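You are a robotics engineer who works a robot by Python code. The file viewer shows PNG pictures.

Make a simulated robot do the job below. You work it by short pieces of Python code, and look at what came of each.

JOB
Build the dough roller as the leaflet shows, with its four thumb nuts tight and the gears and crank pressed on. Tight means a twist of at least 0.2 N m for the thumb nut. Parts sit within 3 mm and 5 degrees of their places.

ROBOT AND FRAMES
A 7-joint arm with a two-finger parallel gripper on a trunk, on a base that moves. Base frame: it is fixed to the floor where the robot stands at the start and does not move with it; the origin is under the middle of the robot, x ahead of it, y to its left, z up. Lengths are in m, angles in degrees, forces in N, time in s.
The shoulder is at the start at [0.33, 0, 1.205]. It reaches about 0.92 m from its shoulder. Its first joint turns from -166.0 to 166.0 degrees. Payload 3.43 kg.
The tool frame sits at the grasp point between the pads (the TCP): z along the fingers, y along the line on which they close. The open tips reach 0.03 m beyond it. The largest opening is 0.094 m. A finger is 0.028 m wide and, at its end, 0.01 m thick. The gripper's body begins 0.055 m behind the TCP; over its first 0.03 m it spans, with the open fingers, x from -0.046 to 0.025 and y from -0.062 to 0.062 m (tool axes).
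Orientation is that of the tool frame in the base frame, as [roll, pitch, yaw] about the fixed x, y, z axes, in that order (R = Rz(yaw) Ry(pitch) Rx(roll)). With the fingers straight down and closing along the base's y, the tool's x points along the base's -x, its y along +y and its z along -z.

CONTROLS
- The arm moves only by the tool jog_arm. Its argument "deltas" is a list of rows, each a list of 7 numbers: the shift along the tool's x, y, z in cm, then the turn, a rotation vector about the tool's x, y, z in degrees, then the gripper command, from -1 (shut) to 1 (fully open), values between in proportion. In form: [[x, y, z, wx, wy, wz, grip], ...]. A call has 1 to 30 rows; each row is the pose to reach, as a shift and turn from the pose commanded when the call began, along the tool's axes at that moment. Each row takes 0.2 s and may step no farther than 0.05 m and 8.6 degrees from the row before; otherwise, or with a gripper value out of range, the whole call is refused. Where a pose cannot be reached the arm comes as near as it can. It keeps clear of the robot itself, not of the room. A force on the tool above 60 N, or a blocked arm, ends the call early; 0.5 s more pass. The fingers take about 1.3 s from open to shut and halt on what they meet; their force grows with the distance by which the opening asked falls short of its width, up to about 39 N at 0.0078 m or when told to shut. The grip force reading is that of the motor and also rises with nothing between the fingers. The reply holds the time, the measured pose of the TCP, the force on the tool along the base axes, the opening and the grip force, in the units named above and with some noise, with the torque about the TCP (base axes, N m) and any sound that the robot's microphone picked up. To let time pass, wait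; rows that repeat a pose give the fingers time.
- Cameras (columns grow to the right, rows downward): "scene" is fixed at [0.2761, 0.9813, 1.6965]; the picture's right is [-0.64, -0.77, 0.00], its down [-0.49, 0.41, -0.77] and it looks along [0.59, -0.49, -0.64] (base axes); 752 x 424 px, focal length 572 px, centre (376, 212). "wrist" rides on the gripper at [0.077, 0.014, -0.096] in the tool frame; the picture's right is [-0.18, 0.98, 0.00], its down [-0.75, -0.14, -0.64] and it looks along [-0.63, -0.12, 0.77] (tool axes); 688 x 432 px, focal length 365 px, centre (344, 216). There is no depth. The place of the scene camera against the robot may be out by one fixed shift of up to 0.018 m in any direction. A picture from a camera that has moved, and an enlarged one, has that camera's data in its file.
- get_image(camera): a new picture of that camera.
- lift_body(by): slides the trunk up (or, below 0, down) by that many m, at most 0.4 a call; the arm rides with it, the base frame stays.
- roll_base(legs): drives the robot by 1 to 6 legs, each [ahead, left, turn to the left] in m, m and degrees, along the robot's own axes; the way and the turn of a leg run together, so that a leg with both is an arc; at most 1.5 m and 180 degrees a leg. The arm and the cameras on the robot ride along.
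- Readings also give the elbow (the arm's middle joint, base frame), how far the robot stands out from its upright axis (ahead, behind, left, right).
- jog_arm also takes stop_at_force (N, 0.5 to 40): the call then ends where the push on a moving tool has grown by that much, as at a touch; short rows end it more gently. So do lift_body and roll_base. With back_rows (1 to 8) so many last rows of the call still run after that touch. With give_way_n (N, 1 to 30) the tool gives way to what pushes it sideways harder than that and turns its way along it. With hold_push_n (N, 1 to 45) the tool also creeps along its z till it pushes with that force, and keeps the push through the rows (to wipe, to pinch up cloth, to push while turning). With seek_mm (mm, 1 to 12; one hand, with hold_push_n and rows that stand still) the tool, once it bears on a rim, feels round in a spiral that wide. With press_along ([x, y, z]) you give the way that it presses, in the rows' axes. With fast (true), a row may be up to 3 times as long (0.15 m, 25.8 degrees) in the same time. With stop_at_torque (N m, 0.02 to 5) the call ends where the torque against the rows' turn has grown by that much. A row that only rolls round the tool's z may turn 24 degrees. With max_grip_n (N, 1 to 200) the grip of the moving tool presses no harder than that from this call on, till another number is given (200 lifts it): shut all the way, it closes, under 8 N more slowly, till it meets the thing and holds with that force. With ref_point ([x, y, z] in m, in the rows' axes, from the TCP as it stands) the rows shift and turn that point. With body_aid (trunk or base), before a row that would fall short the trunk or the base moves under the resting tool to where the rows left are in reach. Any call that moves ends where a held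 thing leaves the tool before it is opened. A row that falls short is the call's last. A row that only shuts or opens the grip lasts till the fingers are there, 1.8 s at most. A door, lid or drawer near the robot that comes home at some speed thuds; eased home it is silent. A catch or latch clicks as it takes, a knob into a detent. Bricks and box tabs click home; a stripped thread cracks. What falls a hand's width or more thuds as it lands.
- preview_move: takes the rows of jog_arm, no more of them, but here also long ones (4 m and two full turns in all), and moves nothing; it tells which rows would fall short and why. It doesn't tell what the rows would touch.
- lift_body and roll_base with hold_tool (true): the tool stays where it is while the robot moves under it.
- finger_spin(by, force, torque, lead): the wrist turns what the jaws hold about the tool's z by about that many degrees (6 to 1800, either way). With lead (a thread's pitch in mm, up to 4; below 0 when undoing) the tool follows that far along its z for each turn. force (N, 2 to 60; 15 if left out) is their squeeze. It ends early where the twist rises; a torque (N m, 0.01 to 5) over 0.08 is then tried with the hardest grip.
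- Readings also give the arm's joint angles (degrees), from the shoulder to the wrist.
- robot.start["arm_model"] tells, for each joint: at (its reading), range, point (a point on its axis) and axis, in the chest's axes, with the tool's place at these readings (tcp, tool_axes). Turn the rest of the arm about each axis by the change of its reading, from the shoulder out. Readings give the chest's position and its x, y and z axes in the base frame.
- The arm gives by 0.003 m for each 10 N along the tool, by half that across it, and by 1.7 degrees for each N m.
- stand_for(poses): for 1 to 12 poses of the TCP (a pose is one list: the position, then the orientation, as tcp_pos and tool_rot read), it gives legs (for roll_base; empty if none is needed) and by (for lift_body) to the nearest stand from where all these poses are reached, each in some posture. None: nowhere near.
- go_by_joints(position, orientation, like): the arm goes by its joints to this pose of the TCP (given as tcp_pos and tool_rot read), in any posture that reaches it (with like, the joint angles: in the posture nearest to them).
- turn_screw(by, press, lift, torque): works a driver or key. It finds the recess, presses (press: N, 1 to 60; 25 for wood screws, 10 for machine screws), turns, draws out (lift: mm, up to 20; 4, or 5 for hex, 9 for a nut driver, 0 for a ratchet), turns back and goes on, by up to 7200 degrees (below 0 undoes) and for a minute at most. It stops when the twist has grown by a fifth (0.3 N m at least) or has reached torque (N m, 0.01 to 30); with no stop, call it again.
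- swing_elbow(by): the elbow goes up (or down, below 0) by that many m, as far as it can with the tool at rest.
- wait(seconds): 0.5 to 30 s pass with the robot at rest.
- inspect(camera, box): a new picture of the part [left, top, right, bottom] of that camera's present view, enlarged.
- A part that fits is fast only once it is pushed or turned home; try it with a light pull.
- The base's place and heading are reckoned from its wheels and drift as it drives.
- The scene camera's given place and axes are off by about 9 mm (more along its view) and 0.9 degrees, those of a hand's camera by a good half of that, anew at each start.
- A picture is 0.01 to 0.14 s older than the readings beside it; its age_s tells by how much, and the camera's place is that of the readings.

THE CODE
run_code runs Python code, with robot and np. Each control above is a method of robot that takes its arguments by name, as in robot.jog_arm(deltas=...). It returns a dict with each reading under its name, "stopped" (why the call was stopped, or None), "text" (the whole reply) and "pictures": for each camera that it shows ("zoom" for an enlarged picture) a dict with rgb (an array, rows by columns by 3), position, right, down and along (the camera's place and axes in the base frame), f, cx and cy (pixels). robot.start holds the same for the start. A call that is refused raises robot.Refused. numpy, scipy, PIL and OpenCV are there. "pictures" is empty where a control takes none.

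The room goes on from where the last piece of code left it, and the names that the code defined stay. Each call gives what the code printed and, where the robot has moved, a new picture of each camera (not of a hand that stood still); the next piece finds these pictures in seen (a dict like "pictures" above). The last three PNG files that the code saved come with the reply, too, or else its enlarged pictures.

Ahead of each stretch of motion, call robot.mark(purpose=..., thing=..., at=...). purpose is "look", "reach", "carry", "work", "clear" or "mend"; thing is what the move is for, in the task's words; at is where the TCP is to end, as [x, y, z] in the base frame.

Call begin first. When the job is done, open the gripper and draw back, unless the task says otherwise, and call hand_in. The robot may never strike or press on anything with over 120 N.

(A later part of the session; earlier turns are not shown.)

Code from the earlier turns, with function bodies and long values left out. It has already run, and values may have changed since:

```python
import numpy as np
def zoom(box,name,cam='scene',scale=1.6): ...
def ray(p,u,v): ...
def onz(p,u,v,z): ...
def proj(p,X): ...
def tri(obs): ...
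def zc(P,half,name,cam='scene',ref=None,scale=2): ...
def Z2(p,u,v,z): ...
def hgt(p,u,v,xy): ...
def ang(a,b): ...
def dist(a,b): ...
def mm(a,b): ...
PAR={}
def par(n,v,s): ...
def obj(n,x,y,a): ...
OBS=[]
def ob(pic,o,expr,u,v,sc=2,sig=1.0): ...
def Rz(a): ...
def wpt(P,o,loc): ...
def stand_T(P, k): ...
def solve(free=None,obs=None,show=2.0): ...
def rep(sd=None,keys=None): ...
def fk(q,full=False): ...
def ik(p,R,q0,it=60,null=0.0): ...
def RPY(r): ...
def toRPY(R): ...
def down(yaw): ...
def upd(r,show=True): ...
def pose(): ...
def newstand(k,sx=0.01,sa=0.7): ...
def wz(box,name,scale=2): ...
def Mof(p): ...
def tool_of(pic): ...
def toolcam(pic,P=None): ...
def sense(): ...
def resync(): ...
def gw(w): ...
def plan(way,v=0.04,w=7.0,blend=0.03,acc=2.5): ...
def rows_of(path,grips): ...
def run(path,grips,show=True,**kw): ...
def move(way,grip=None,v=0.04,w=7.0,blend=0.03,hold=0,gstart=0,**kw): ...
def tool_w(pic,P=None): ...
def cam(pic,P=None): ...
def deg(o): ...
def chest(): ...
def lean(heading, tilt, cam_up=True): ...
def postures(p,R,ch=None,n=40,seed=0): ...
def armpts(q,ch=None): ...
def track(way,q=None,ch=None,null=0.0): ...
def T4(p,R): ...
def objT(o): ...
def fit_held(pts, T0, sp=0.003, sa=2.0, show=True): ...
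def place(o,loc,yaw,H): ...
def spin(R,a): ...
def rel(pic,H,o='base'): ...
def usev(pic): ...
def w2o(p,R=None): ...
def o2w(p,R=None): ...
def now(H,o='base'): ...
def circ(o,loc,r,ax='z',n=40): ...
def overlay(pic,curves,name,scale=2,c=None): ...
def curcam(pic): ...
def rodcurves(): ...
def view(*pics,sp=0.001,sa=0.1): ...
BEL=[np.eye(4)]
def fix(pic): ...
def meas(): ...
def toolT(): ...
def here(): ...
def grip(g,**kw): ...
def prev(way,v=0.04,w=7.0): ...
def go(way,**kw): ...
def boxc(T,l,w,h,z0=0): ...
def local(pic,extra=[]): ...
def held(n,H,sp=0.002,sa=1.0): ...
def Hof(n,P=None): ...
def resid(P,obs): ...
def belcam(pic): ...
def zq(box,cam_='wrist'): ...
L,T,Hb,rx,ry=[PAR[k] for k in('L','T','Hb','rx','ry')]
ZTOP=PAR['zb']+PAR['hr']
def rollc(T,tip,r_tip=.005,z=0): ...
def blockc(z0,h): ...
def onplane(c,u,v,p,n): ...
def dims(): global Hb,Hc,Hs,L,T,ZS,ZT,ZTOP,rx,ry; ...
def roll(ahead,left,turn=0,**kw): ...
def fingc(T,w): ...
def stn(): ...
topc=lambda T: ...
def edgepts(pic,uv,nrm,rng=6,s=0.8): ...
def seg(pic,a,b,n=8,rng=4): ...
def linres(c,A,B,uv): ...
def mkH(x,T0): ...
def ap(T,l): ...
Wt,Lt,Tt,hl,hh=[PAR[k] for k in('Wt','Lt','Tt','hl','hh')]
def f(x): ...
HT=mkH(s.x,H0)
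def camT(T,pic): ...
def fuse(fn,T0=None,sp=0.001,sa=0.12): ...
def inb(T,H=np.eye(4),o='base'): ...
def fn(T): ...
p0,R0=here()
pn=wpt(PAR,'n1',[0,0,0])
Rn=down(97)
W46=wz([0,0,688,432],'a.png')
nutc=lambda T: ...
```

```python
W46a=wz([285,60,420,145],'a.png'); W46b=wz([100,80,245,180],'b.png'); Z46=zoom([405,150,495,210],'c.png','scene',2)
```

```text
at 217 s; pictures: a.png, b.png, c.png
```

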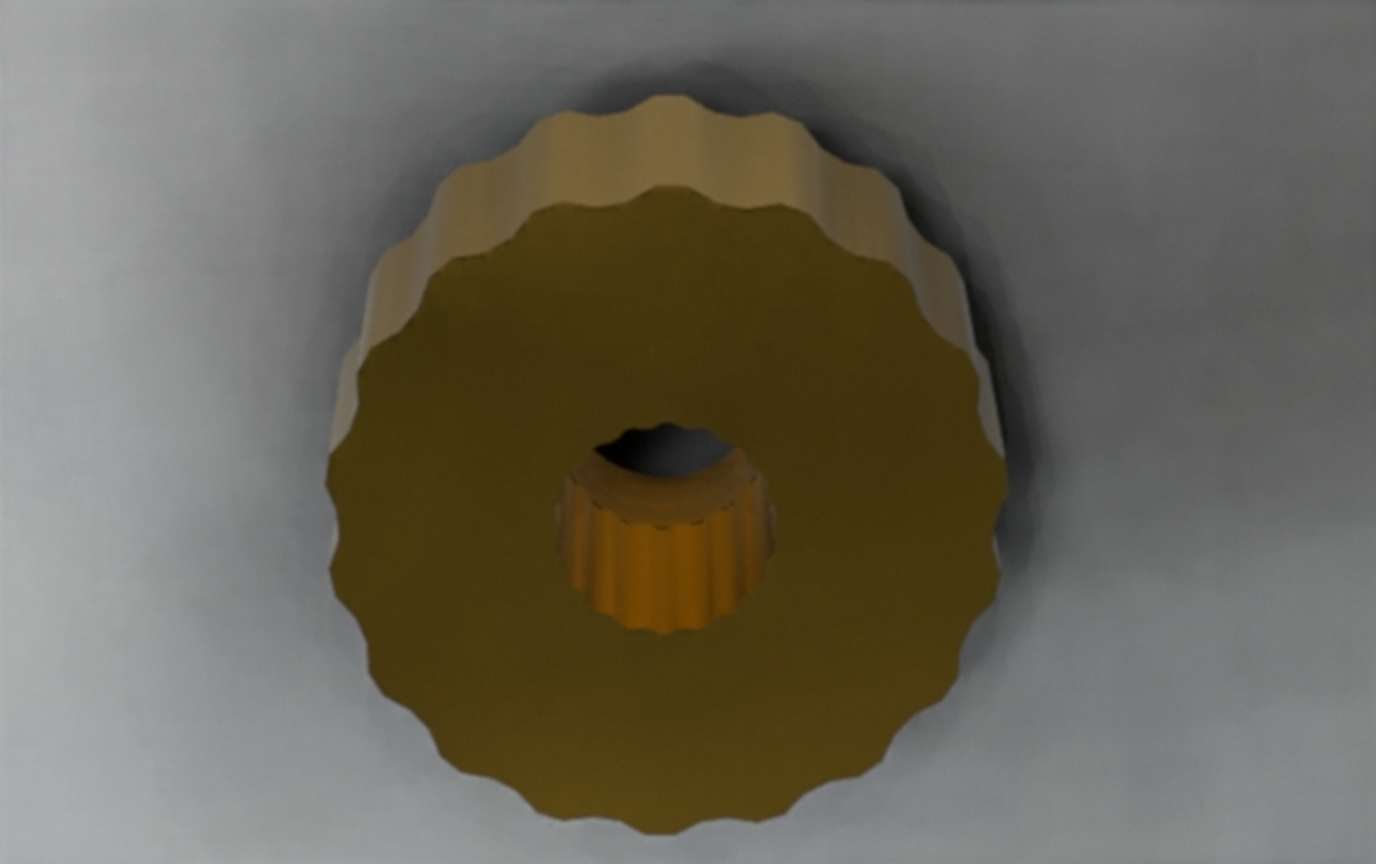

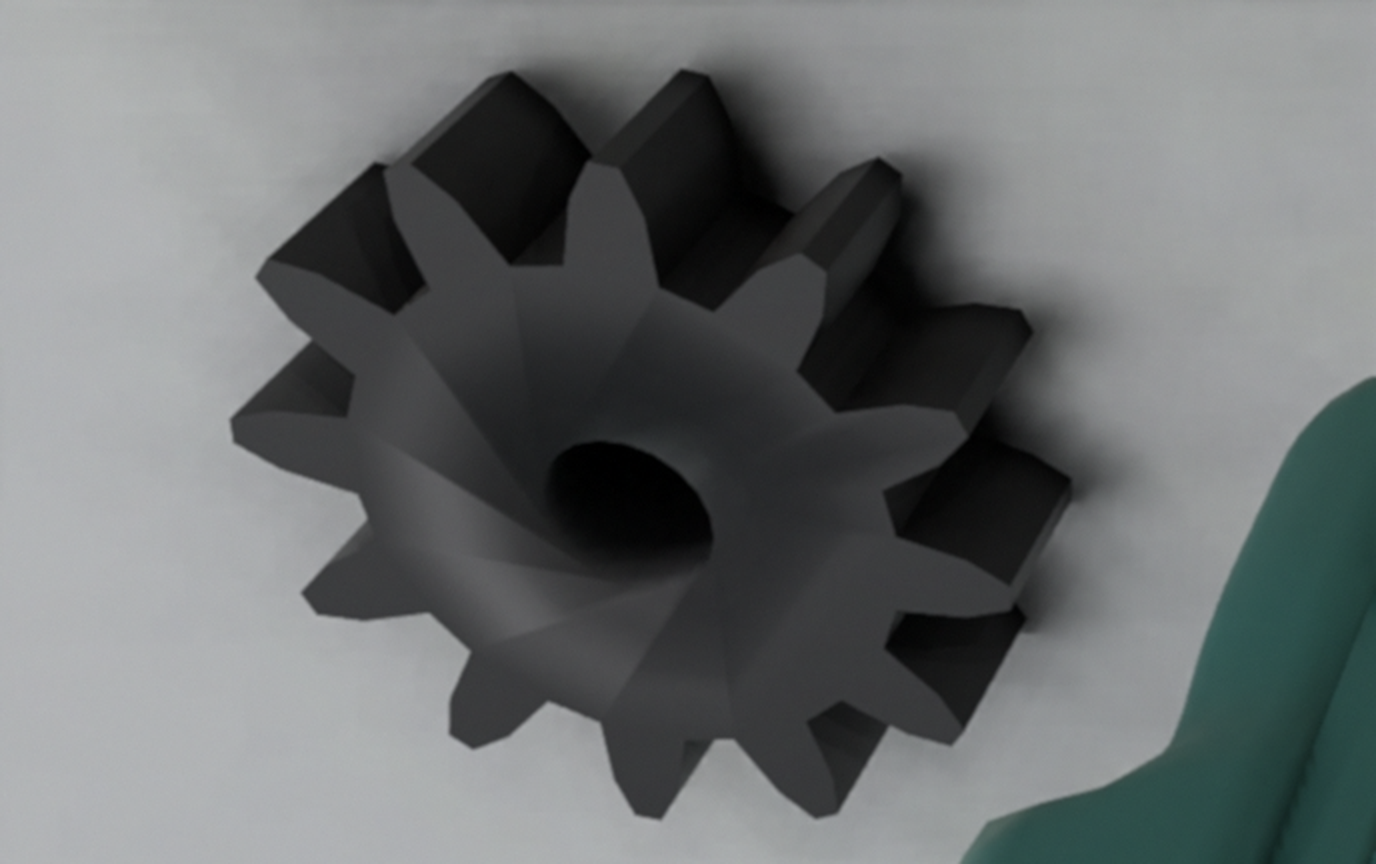

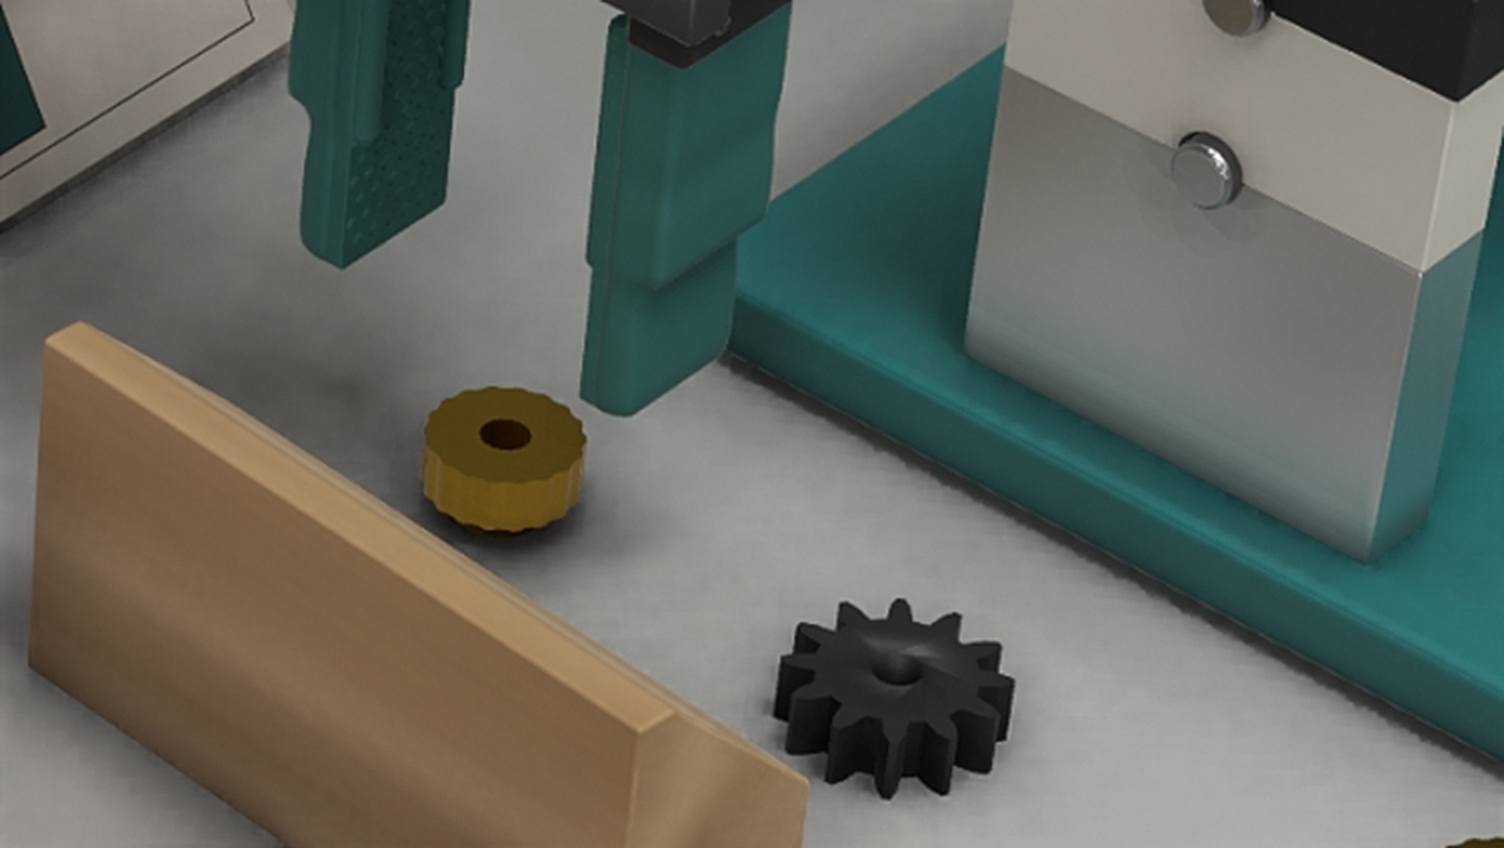

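```python
view(W46,W46a,W46b)
ob(W46a,'n1','0,0,Hn',666,531,sig=2); ob(Z46,'n1','0,0,Hn',506,434)
ob(W46,'base','bx,by,zb',778,443,sig=2); ob(W46,'base','-bx,by,zb',119,528,sig=2)
obj('gk',0.93,0.18,0); par('Rg',0.0195,0.002)
tips=[(603,163),(815,262),(962,423),(1010,597),(957,737),(827,815),(650,817),(461,741),(310,603),(232,430),(262,268),(398,167)]
c=cam(W46b); pts=np.array([onz(c,u/2,v/2,PAR['ZT']+.012) for u,v in tips]); m=pts.mean(0); an=np.degrees(np.arctan2(*(pts-m)[:,1::-1].T)); print(m,an.round(1),np.linalg.norm(pts-m,axis=1).round(4))
obj('gk',m[0],m[1],an[0])
for i,(u,v) in enumerate(tips): ob(W46b,'gk','Rg*%f,Rg*%f,Hg'%(np.cos(np.radians(-30*i)),np.sin(np.radians(-30*i))),u,v,sig=3)
for i,(u,v) in ((0,(696,72)),(1,(890,167)),(2,(1026,321)),(11,(503,74))): ob(W46b,'gk','Rg*%f,Rg*%f,0'%(np.cos(np.radians(-30*i)),np.sin(np.radians(-30*i))),u,v,sig=3)
ob(Z46,'gk','0,0,Hg',897,668,sig=2)
k=W46['view']
solve(free=['v%d_%s%s'%(k,a,n) for a in 'tr' for n in 'xyz']+['n1_x','n1_y','Hn','gk_x','gk_y','gk_a','Rg','Hg'],obs=[b for b in OBS if b['pic'].get('view')==k or b['pic'] is Z46])
rep(keys=['v%d_'%k,'n1','Hn','gk','Rg','Hg'])
fix(W46);print(here())
c=cam(W46a); zt=PAR['ZT']+PAR['Hn']
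print('dia',np.linalg.norm(onz(c,325/2,482/2,zt)-onz(c,1000/2,573/2,zt)),np.linalg.norm(onz(c,669/2,185/2,zt)-onz(c,660/2,834/2,zt)),'hole',np.linalg.norm(onz(c,556/2,522/2,zt)-onz(c,776/2,522/2,zt)))
a=onz(c,669/2,185/2,zt)
for h in(0.009,0.010,0.011,0.012): print(h,proj(c,a-[0,0,h])*2)
print('lobe dir',np.degrees(np.arctan2(*(a-wpt(PAR,'n1',[0,0,0]))[1::-1])))
```

```text
[0.931  0.1761 0.8736] [  72.7   42.4   12.5  -17.5  -47.6  -77.5 -107.3 -137.6 -167.4  162.6  132.6  102.5] [0.0192 0.0192 0.0192 0.0191 0.019  0.0191 0.0191 0.0191 0.0191 0.0191 0.0191 0.0191]
rms 0.24 []
{'Hn': 15.6, 'Hg': 11.9, 'n1_x': 1012.2, 'n1_y': 185.8, 'n1_a': np.float64(-0.0), 'v28_tx': -1.3, 'v28_rx': -0.1, 'v28_ty': -0.1, 'v28_ry': 0.5, 'v28_tz': 0.7, 'v28_rz': -0.5, 'gk_x': 929.2, 'gk_y': 175.7, 'gk_a': np.float64(72.46), 'Rg': 19.2}
(array([1.0136, 0.1864, 0.935 ]), array([[-0.1226,  0.9924, -0.0034],
       [ 0.9924,  0.1226, -0.0055],
       [-0.005 , -0.0041, -1.    ]]))
dia 0.027589287714225315 0.02758398768904861 hole 0.008883822930229369
0.009 [667.4829 104.6563]
0.01 [667.323   96.1877]
0.011 [667.1648  87.8055]
0.012 [667.0081  79.5086]
lobe dir 86.87806851119194
at 217 s; pictures: none, as the robot has not moved
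```

```python
pn=wpt(PAR,'n1',[0,0,0])
r=go([(pn+[0,0,0.05],Rn),(pn+[0,0,0.034],Rn)],v=0.012,blend=0.01,hold=1,grip=gw(0.042))
r=grip(-1,max_grip_n=20)
W47=wz([0,0,688,432],'a.png')
nutc=lambda T:[(circ(T,[0,0,PAR['Hn']],.0138),'red'),(circ(T,[0,0,PAR['Hn']],.0044),'red'),(circ(T,[0,0,0.0056],.0138),'red')]
overlay(W47,nutc(objT('n1')),'b.png',c=belcam(W47))
```

```text
t 218.4 p [1.0093, 0.1889, 0.8932] rot [180.0, -0.3, 97.6] F [0.7, -0.5, -0.9] T [0.0, 0.05, 0.0] w 0.0417 gf 0.1 q [-34.3, 67.5, 105.1, 97.4, -65.2, -79.3, 13.8] elb [0.9229, 0.495, 1.1769]
["joints allow a turn about the tool's z of: [160.0, -220.0]"]
  cam-tool [1.0103 0.187  0.8947] [-179.97   -0.18   97.62] err mm [-1.3 -1.8 -0.2] deg [0.17 0.08 0.04]
t 219.8 p [1.0099, 0.1896, 0.893] rot [180.0, -0.3, 97.6] F [0.1, 0.0, 0.8] T [-0.01, -0.02, -0.02] w 0.0264 gf 18.2 q [-34.3, 67.5, 105.1, 97.4, -65.3, -79.4, 13.9] elb [0.9229, 0.495, 1.1769]
['mean force: [0.03, -0.1, 0.05]', "joints allow a turn about the tool's z of: [160.0, -220.0]"]
  cam-tool [1.0108 0.1879 0.8945] [179.99  -0.18  97.58] err mm [-0.8 -0.9 -0.4] deg [0.18 0.05 0.  ]
at 220 s; pictures: scene, wrist, a.png, b.png
```

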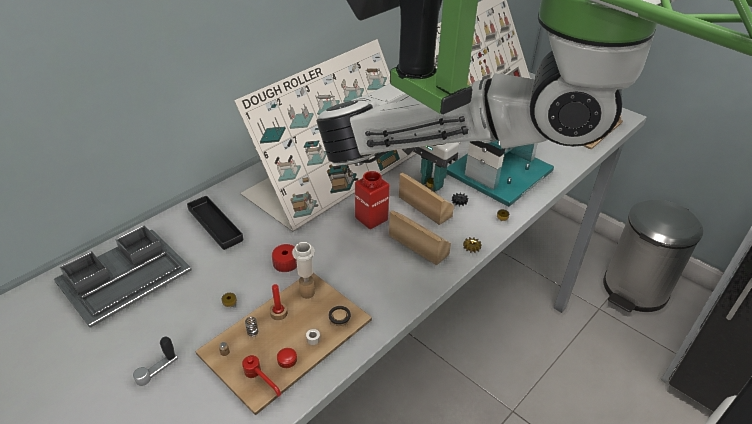

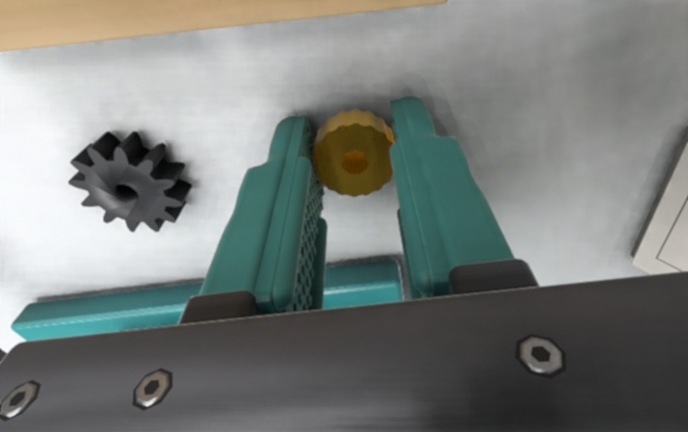

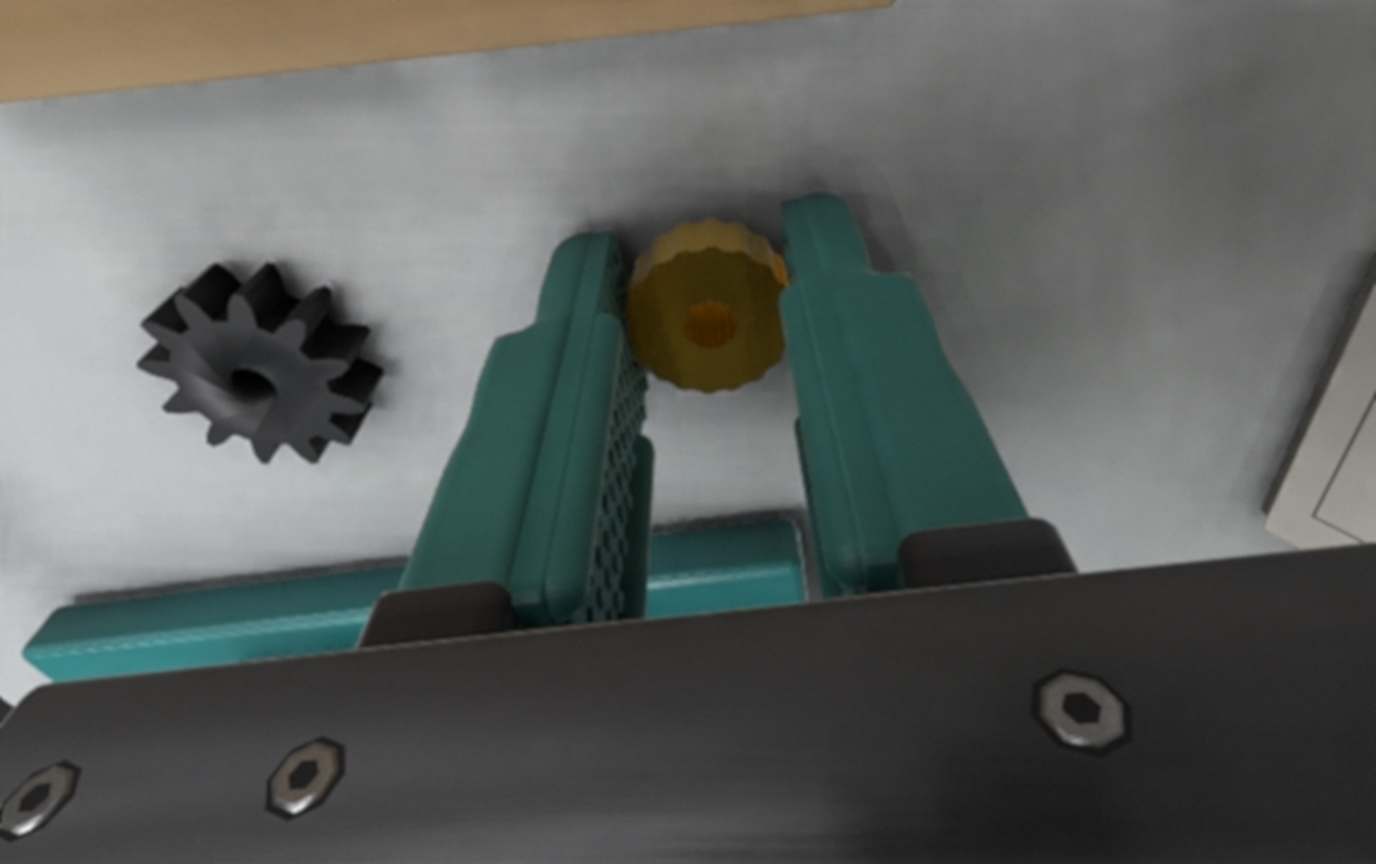

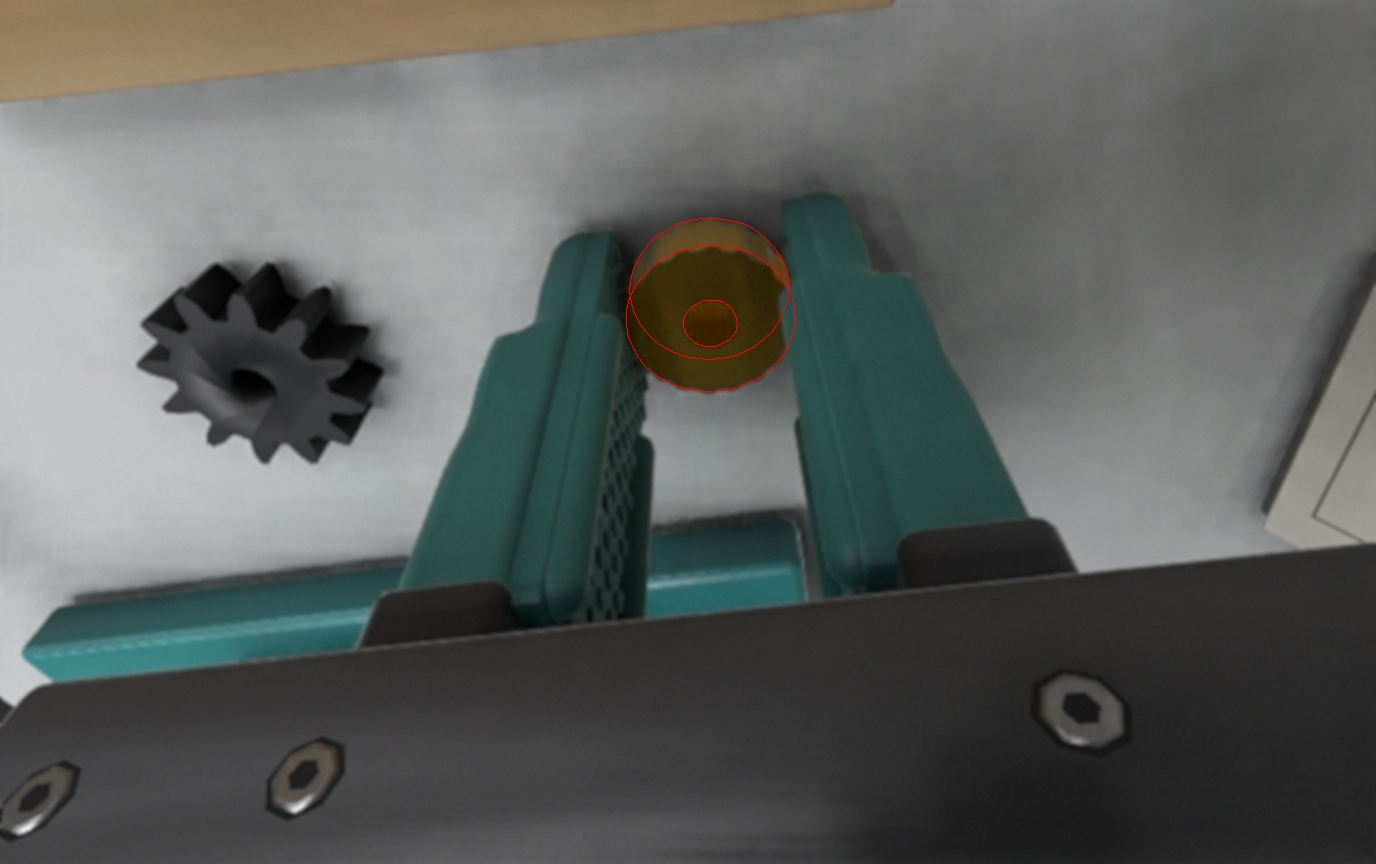

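```python
HN=T4([0,0,0.034],np.diag([1.,-1,-1]))   # nut in the tool frame
def rodp(sx,sy,dz,heading): return wpt(PAR,'base',[sx*rx,sy*ry,ZTOP+dz+HN[2,3]]),down(heading)
p0,R0=here(); pr,Rr=rodp(1,1,0.007,97)
robot.mark(purpose='carry',thing='thumb nut',at=[float(x) for x in rodp(1,1,0,97)[0]])
r=go([(np.r_[p0[:2],1.04],R0),(np.r_[(p0[:2]+pr[:2])/2,1.08],Rr),(pr+[0,0,0.015],Rr),(pr,Rr)],v=0.03,blend=0.02,hold=2)
W48=wz([0,0,688,432],'a.png')
Ttop=objT('base')@T4([0,0,0.130],np.eye(3))
overlay(W48,nutc(toolT()@HN)+rodcurves()+topc(Ttop),'b.png',c=belcam(W48))
Z48=zoom([455,105,545,165],'c.png','scene',2)
```

```text
t 222.5 p [0.9642, 0.1016, 1.0552] rot [180.0, -0.3, 97.6] F [0.1, 0.6, -0.8] T [-0.01, -0.02, -0.03] w 0.0264 gf 18.5 q [-21.0, 79.0, 91.6, 107.7, -79.0, -92.1, -4.3] elb [0.9718, 0.4284, 1.2567]
['mean force: [0.5, -0.1, -0.34]', "joints allow a turn about the tool's z of: [170.0, -170.0]"]
  cam-tool [0.9657 0.1017 1.0558] [-179.97   -0.11   97.55] err mm [-1.9 -1.5 -1.4] deg [ 0.1   0.07 -0.03]
at 223 s; pictures: scene, wrist, a.png, b.png, c.png
```

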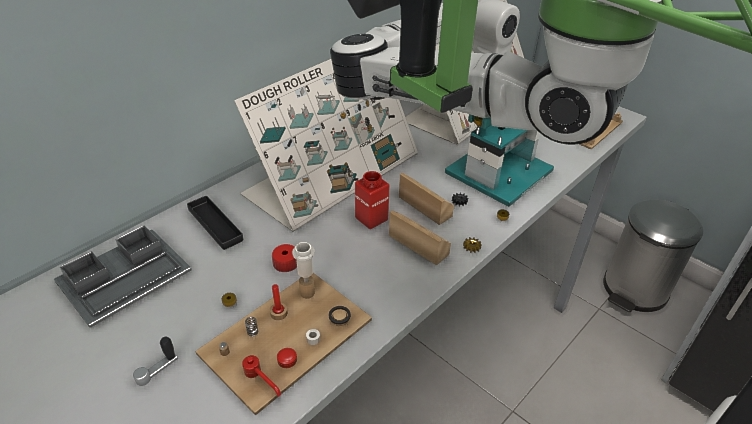

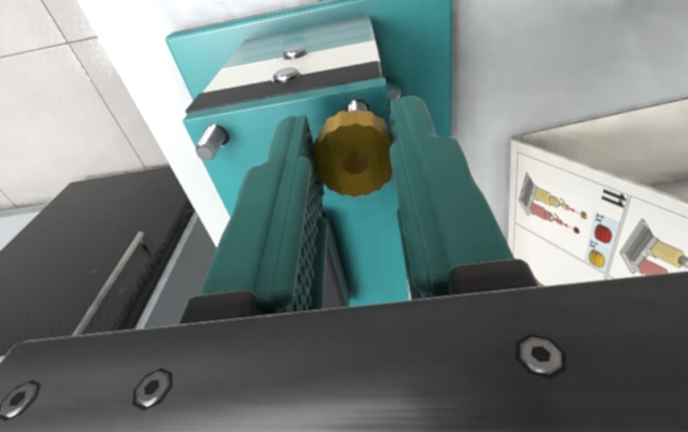

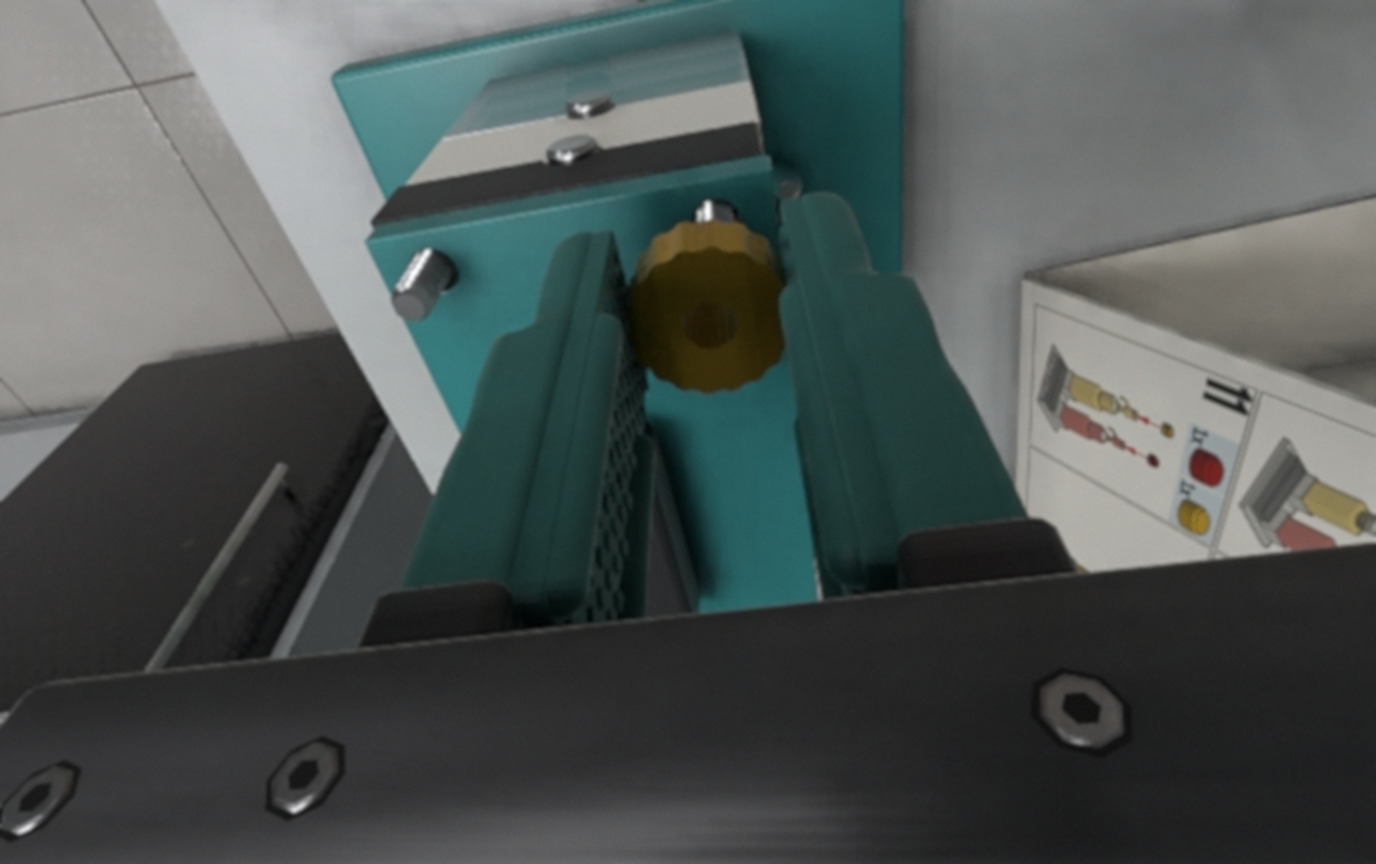

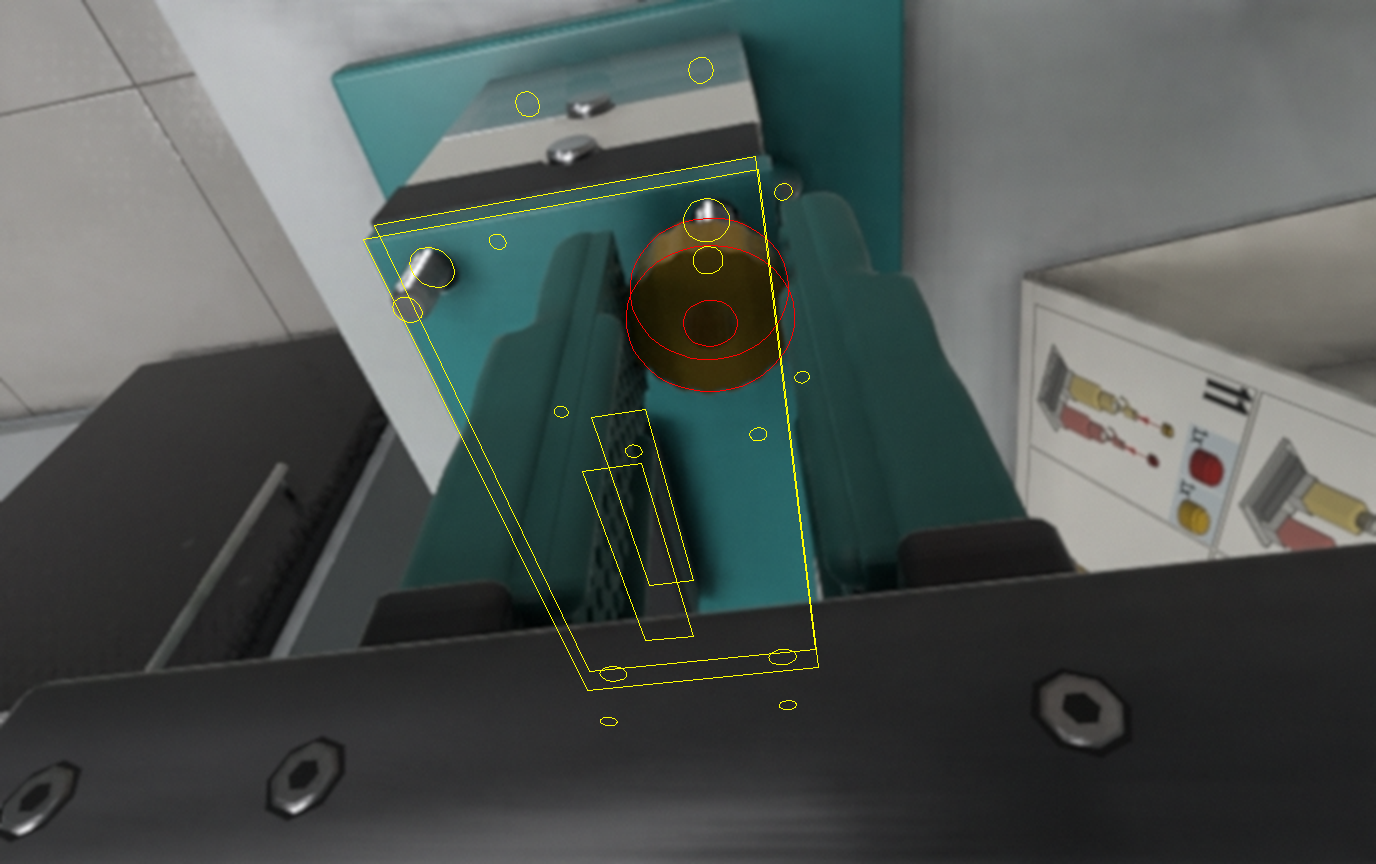

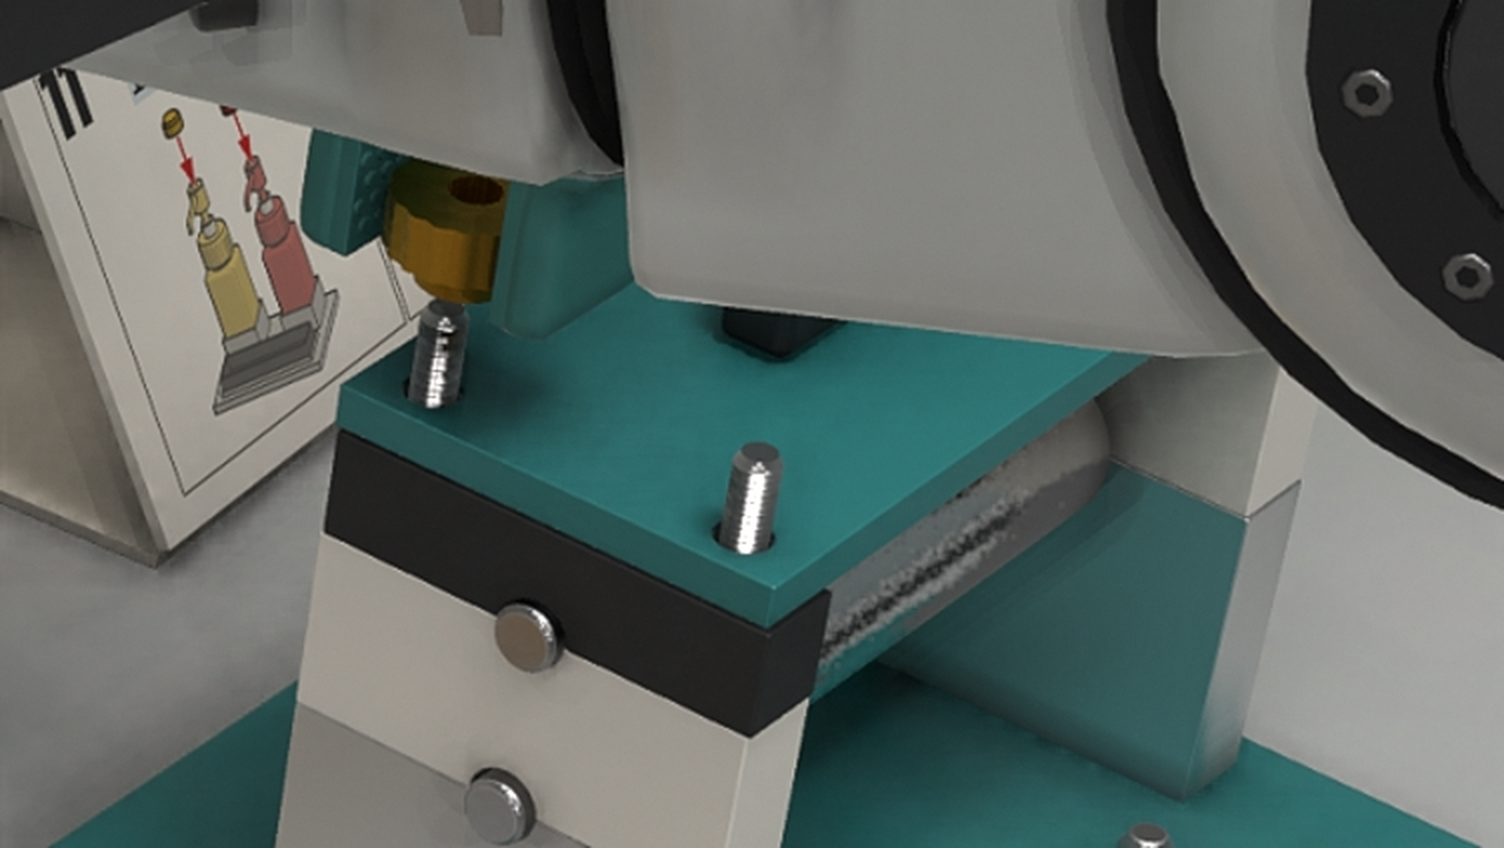

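```python
W48a=wz([160,25,430,200],'a.png')
```

```text
at 223 s; pictures: a.png
```

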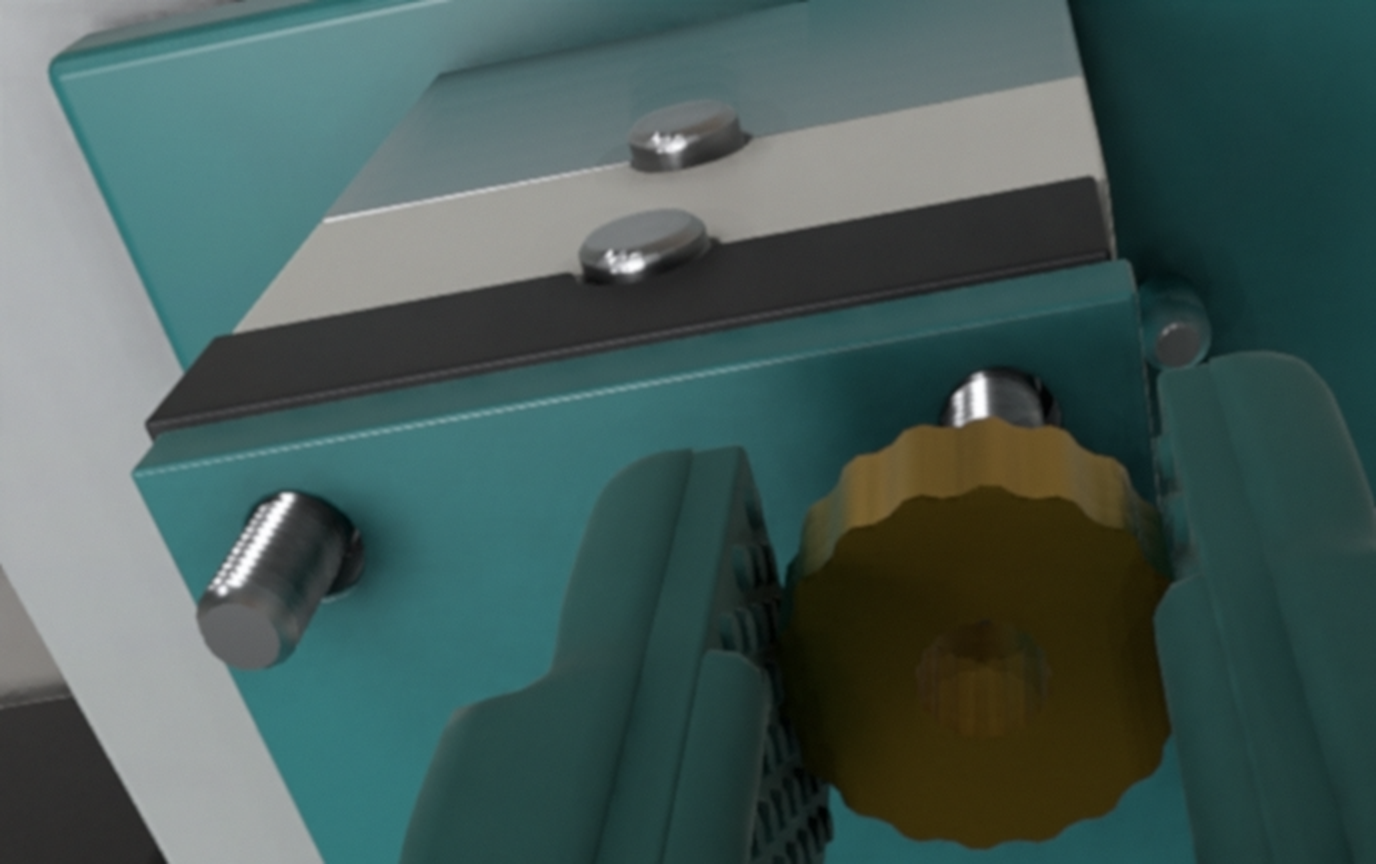

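```python
Hn=PAR['Hn']
def B(l): return wpt(PAR,'base',l)
def px(c,X,u,v,s=1.): return (proj(c,X)-np.array([u,v])/2)/s
def nutH(pic,u,v,zt=0.034-0.0156):
    c=toolcam(pic); d=ray(c,u/2,v/2); d=d[1] if isinstance(d,tuple) else d
    X=c['position']+d*(zt-c['position'][2])/d[2]; print('nut in tool',(X*1000).round(1)); return T4(X+[0,0,Hn],np.diag([1.,-1,-1]))
HN=nutH(W48a,983,681)
def fn(T):
    c=camT(T,W48a)
    return [px(c,B([-rx,ry,ZTOP]),241,634),px(c,B([PAR['px'],PAR['py'],PAR['zb']+PAR['hp']]),1179,344),px(c,B([rx,ry,0.138]),997,420,3)[:1],px(cam(Z48),ap(T@HN,[0,0,Hn]),476,188),
            px(c,B([-Wt/2,Lt/2,0.1378]),133,471,2.5),px(c,B([Wt/2,Lt/2,0.1378]),1138,291,2.5)]
T=fuse(fn); inb(T,HN);
print(proj(cam(Z48),B([rx,ry,ZTOP]))*2,proj(cam(Z48),B([-rx,ry,ZTOP]))*2)
```

```text
nut in tool [-0.3 -0.2 18.4]
fuse [1.5 0.1 0.4] [-0.07  0.05 -0.03] [ 1.6 -0.  -0.6  1.  -0.9  0.4  2.3 -0.2 -1.9 -3.2 -1.4]
in base [ 28.4  78.5 161. ] [ 0.1  -0.14 89.93]
[445.1171 307.9311] [758.9338 452.4674]
at 223 s; pictures: none, as the robot has not moved
```

```python
T=fuse(lambda T:fn(T)[:4]); inb(T,HN); BEL[0]=T
def rodp(sx,sy,dz,heading):
    R=down(heading); return B([sx*rx,sy*ry,ZTOP+dz])-R@HN[:3,3],R
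r=go([rodp(1,1,0.002,97),rodp(1,1,-0.008,97)],v=0.003,blend=0.001,stop_at_force=4)
inb(BEL[0],HN); inb(meas(),HN)
Z49=zoom([455,105,545,165],'c.png','scene',2); W49=wz([160,25,430,200],'a.png')
```

```text
fuse [ 1.7 -0.   0.5] [-0.05  0.06 -0.08] [ 0.8 -0.8 -1.   0.5 -1.3  0.3  1.5]
in base [ 28.5  78.4 161.1] [ 0.11 -0.16 89.88]
t 224.2 p [0.9663, 0.1036, 1.0416] rot [180.0, -0.3, 97.6] F [0.6, -0.5, -0.5] T [0.0, 0.02, -0.02] w 0.0264 gf 18.4 q [-21.4, 77.9, 92.8, 107.1, -77.6, -91.2, -3.6] elb [0.9713, 0.432, 1.2492]
["joints allow a turn about the tool's z of: [170.0, -170.0]"]
  cam-tool [0.9667 0.102  1.0427] [-179.99   -0.04   97.52] err mm [-1.1 -1.5  0.6] deg [ 0.03  0.05 -0.06]
in base [ 30.   80.1 147.3] [ 0.    0.   89.96]
in base [ 28.6  79.6 147.3] [ 0.03 -0.17 89.94]
at 224 s; pictures: scene, wrist, c.png, a.png
```

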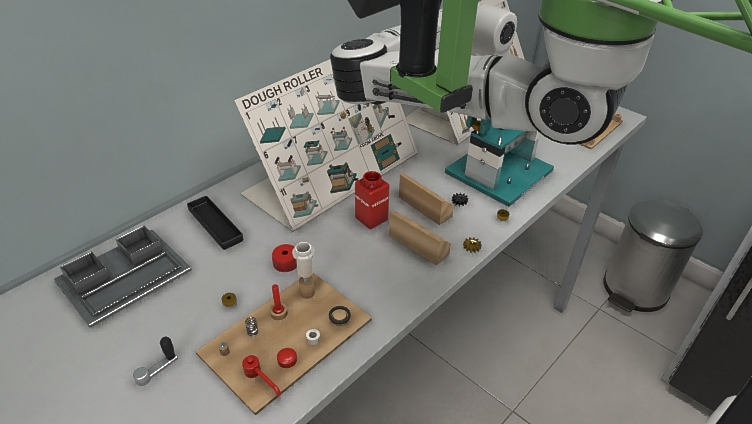

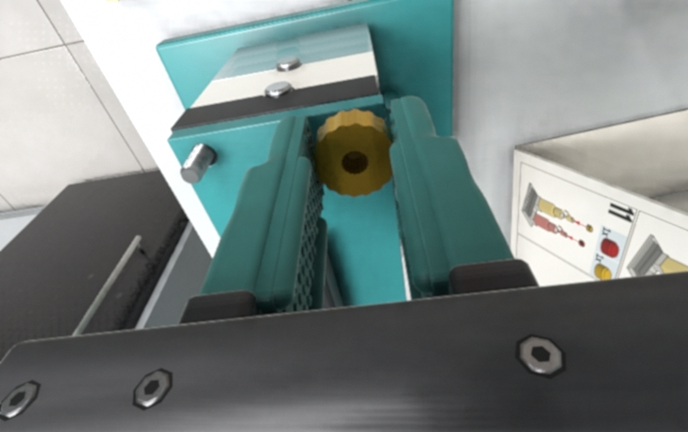

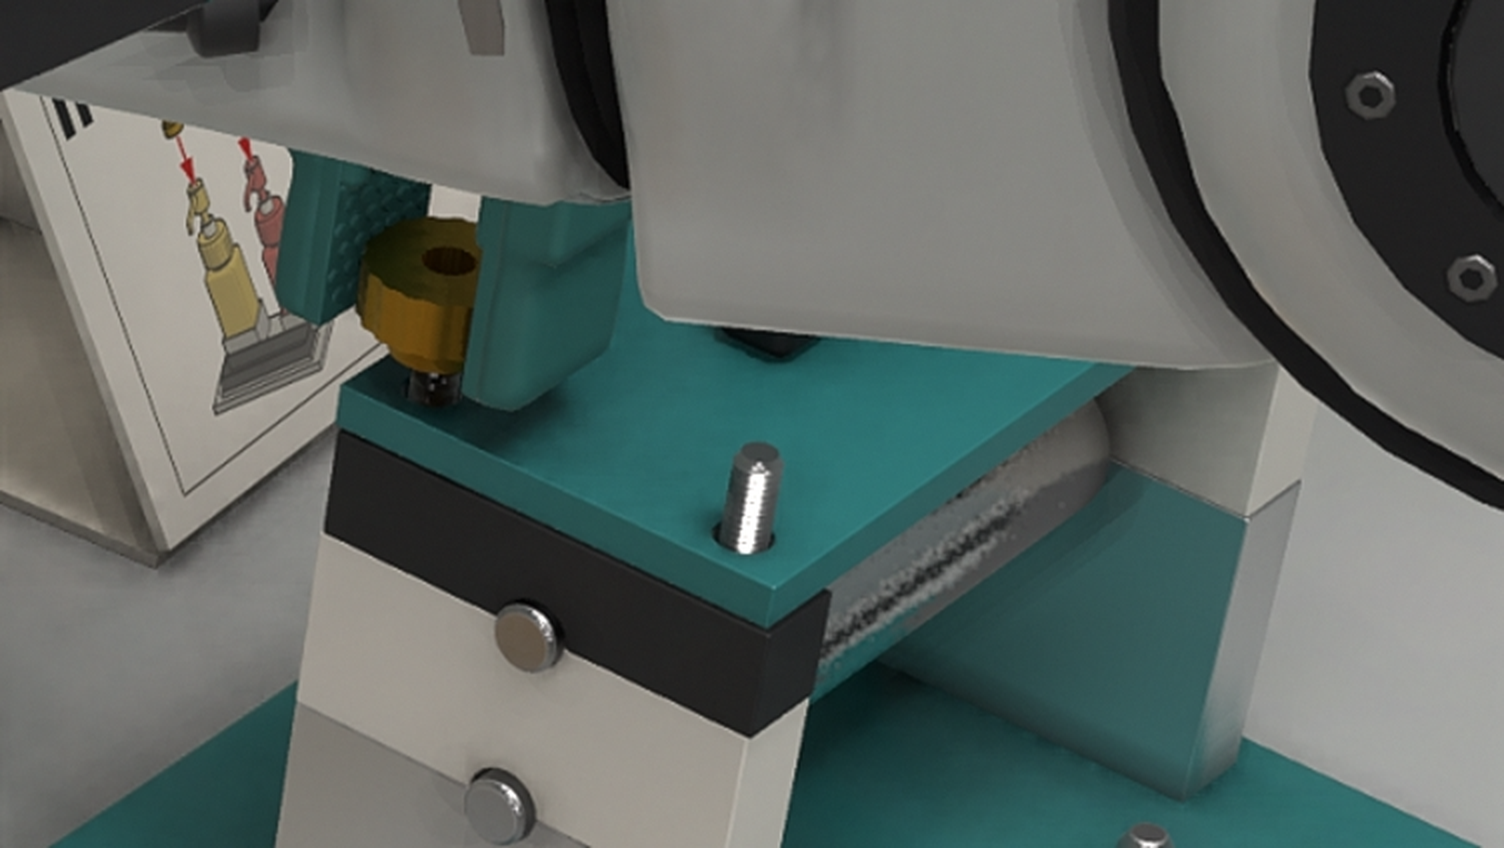

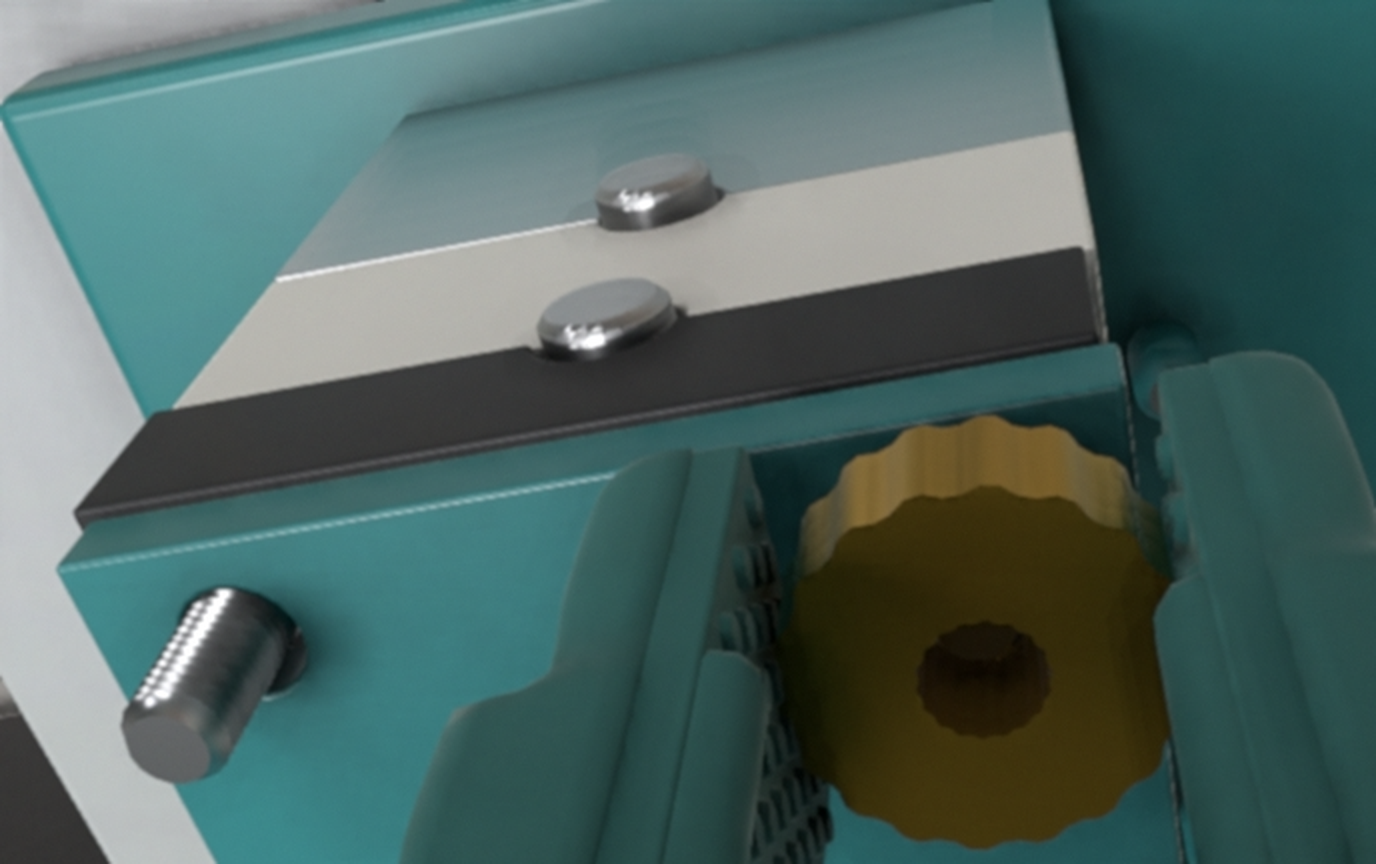

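```python
r=go([rodp(1,1,-0.0185,97)],v=0.002,stop_at_force=4,hold=1)
inb(BEL[0],HN); inb(meas(),HN)
Z49=zoom([455,105,545,165],'c.png','scene',2)
```

```text
STOPPED: stopped in row 6: the force on the tool changed by as much as was asked; the commanded pose now lies on the row's line, as far along as the tool got
t 225.8 p [0.9661, 0.1041, 1.0373] rot [-180.0, 0.2, 97.4] F [-0.3, -4.9, -4.7] T [-0.06, -0.02, 0.02] w 0.0264 gf 18.0 q [-21.8, 77.3, 93.0, 107.3, -77.0, -90.7, -3.3] elb [0.9704, 0.4346, 1.245]
["joints allow a turn about the tool's z of: [170.0, -180.0]", "stopped in row 6: the force on the tool changed by as much as was asked; the commanded pose now lies on the row's line, as far along as the tool got"]
  cam-tool [0.9662 0.1031 1.0372] [-179.9     0.4    97.43] err mm [0. 0. 0.] deg [0. 0. 0.]
in base [ 30.   80.1 142.4] [ 0.    0.   89.96]
in base [ 28.3  80.1 142.4] [ 0.08  0.3  89.8 ]
at 226 s; pictures: scene, wrist, c.png
```

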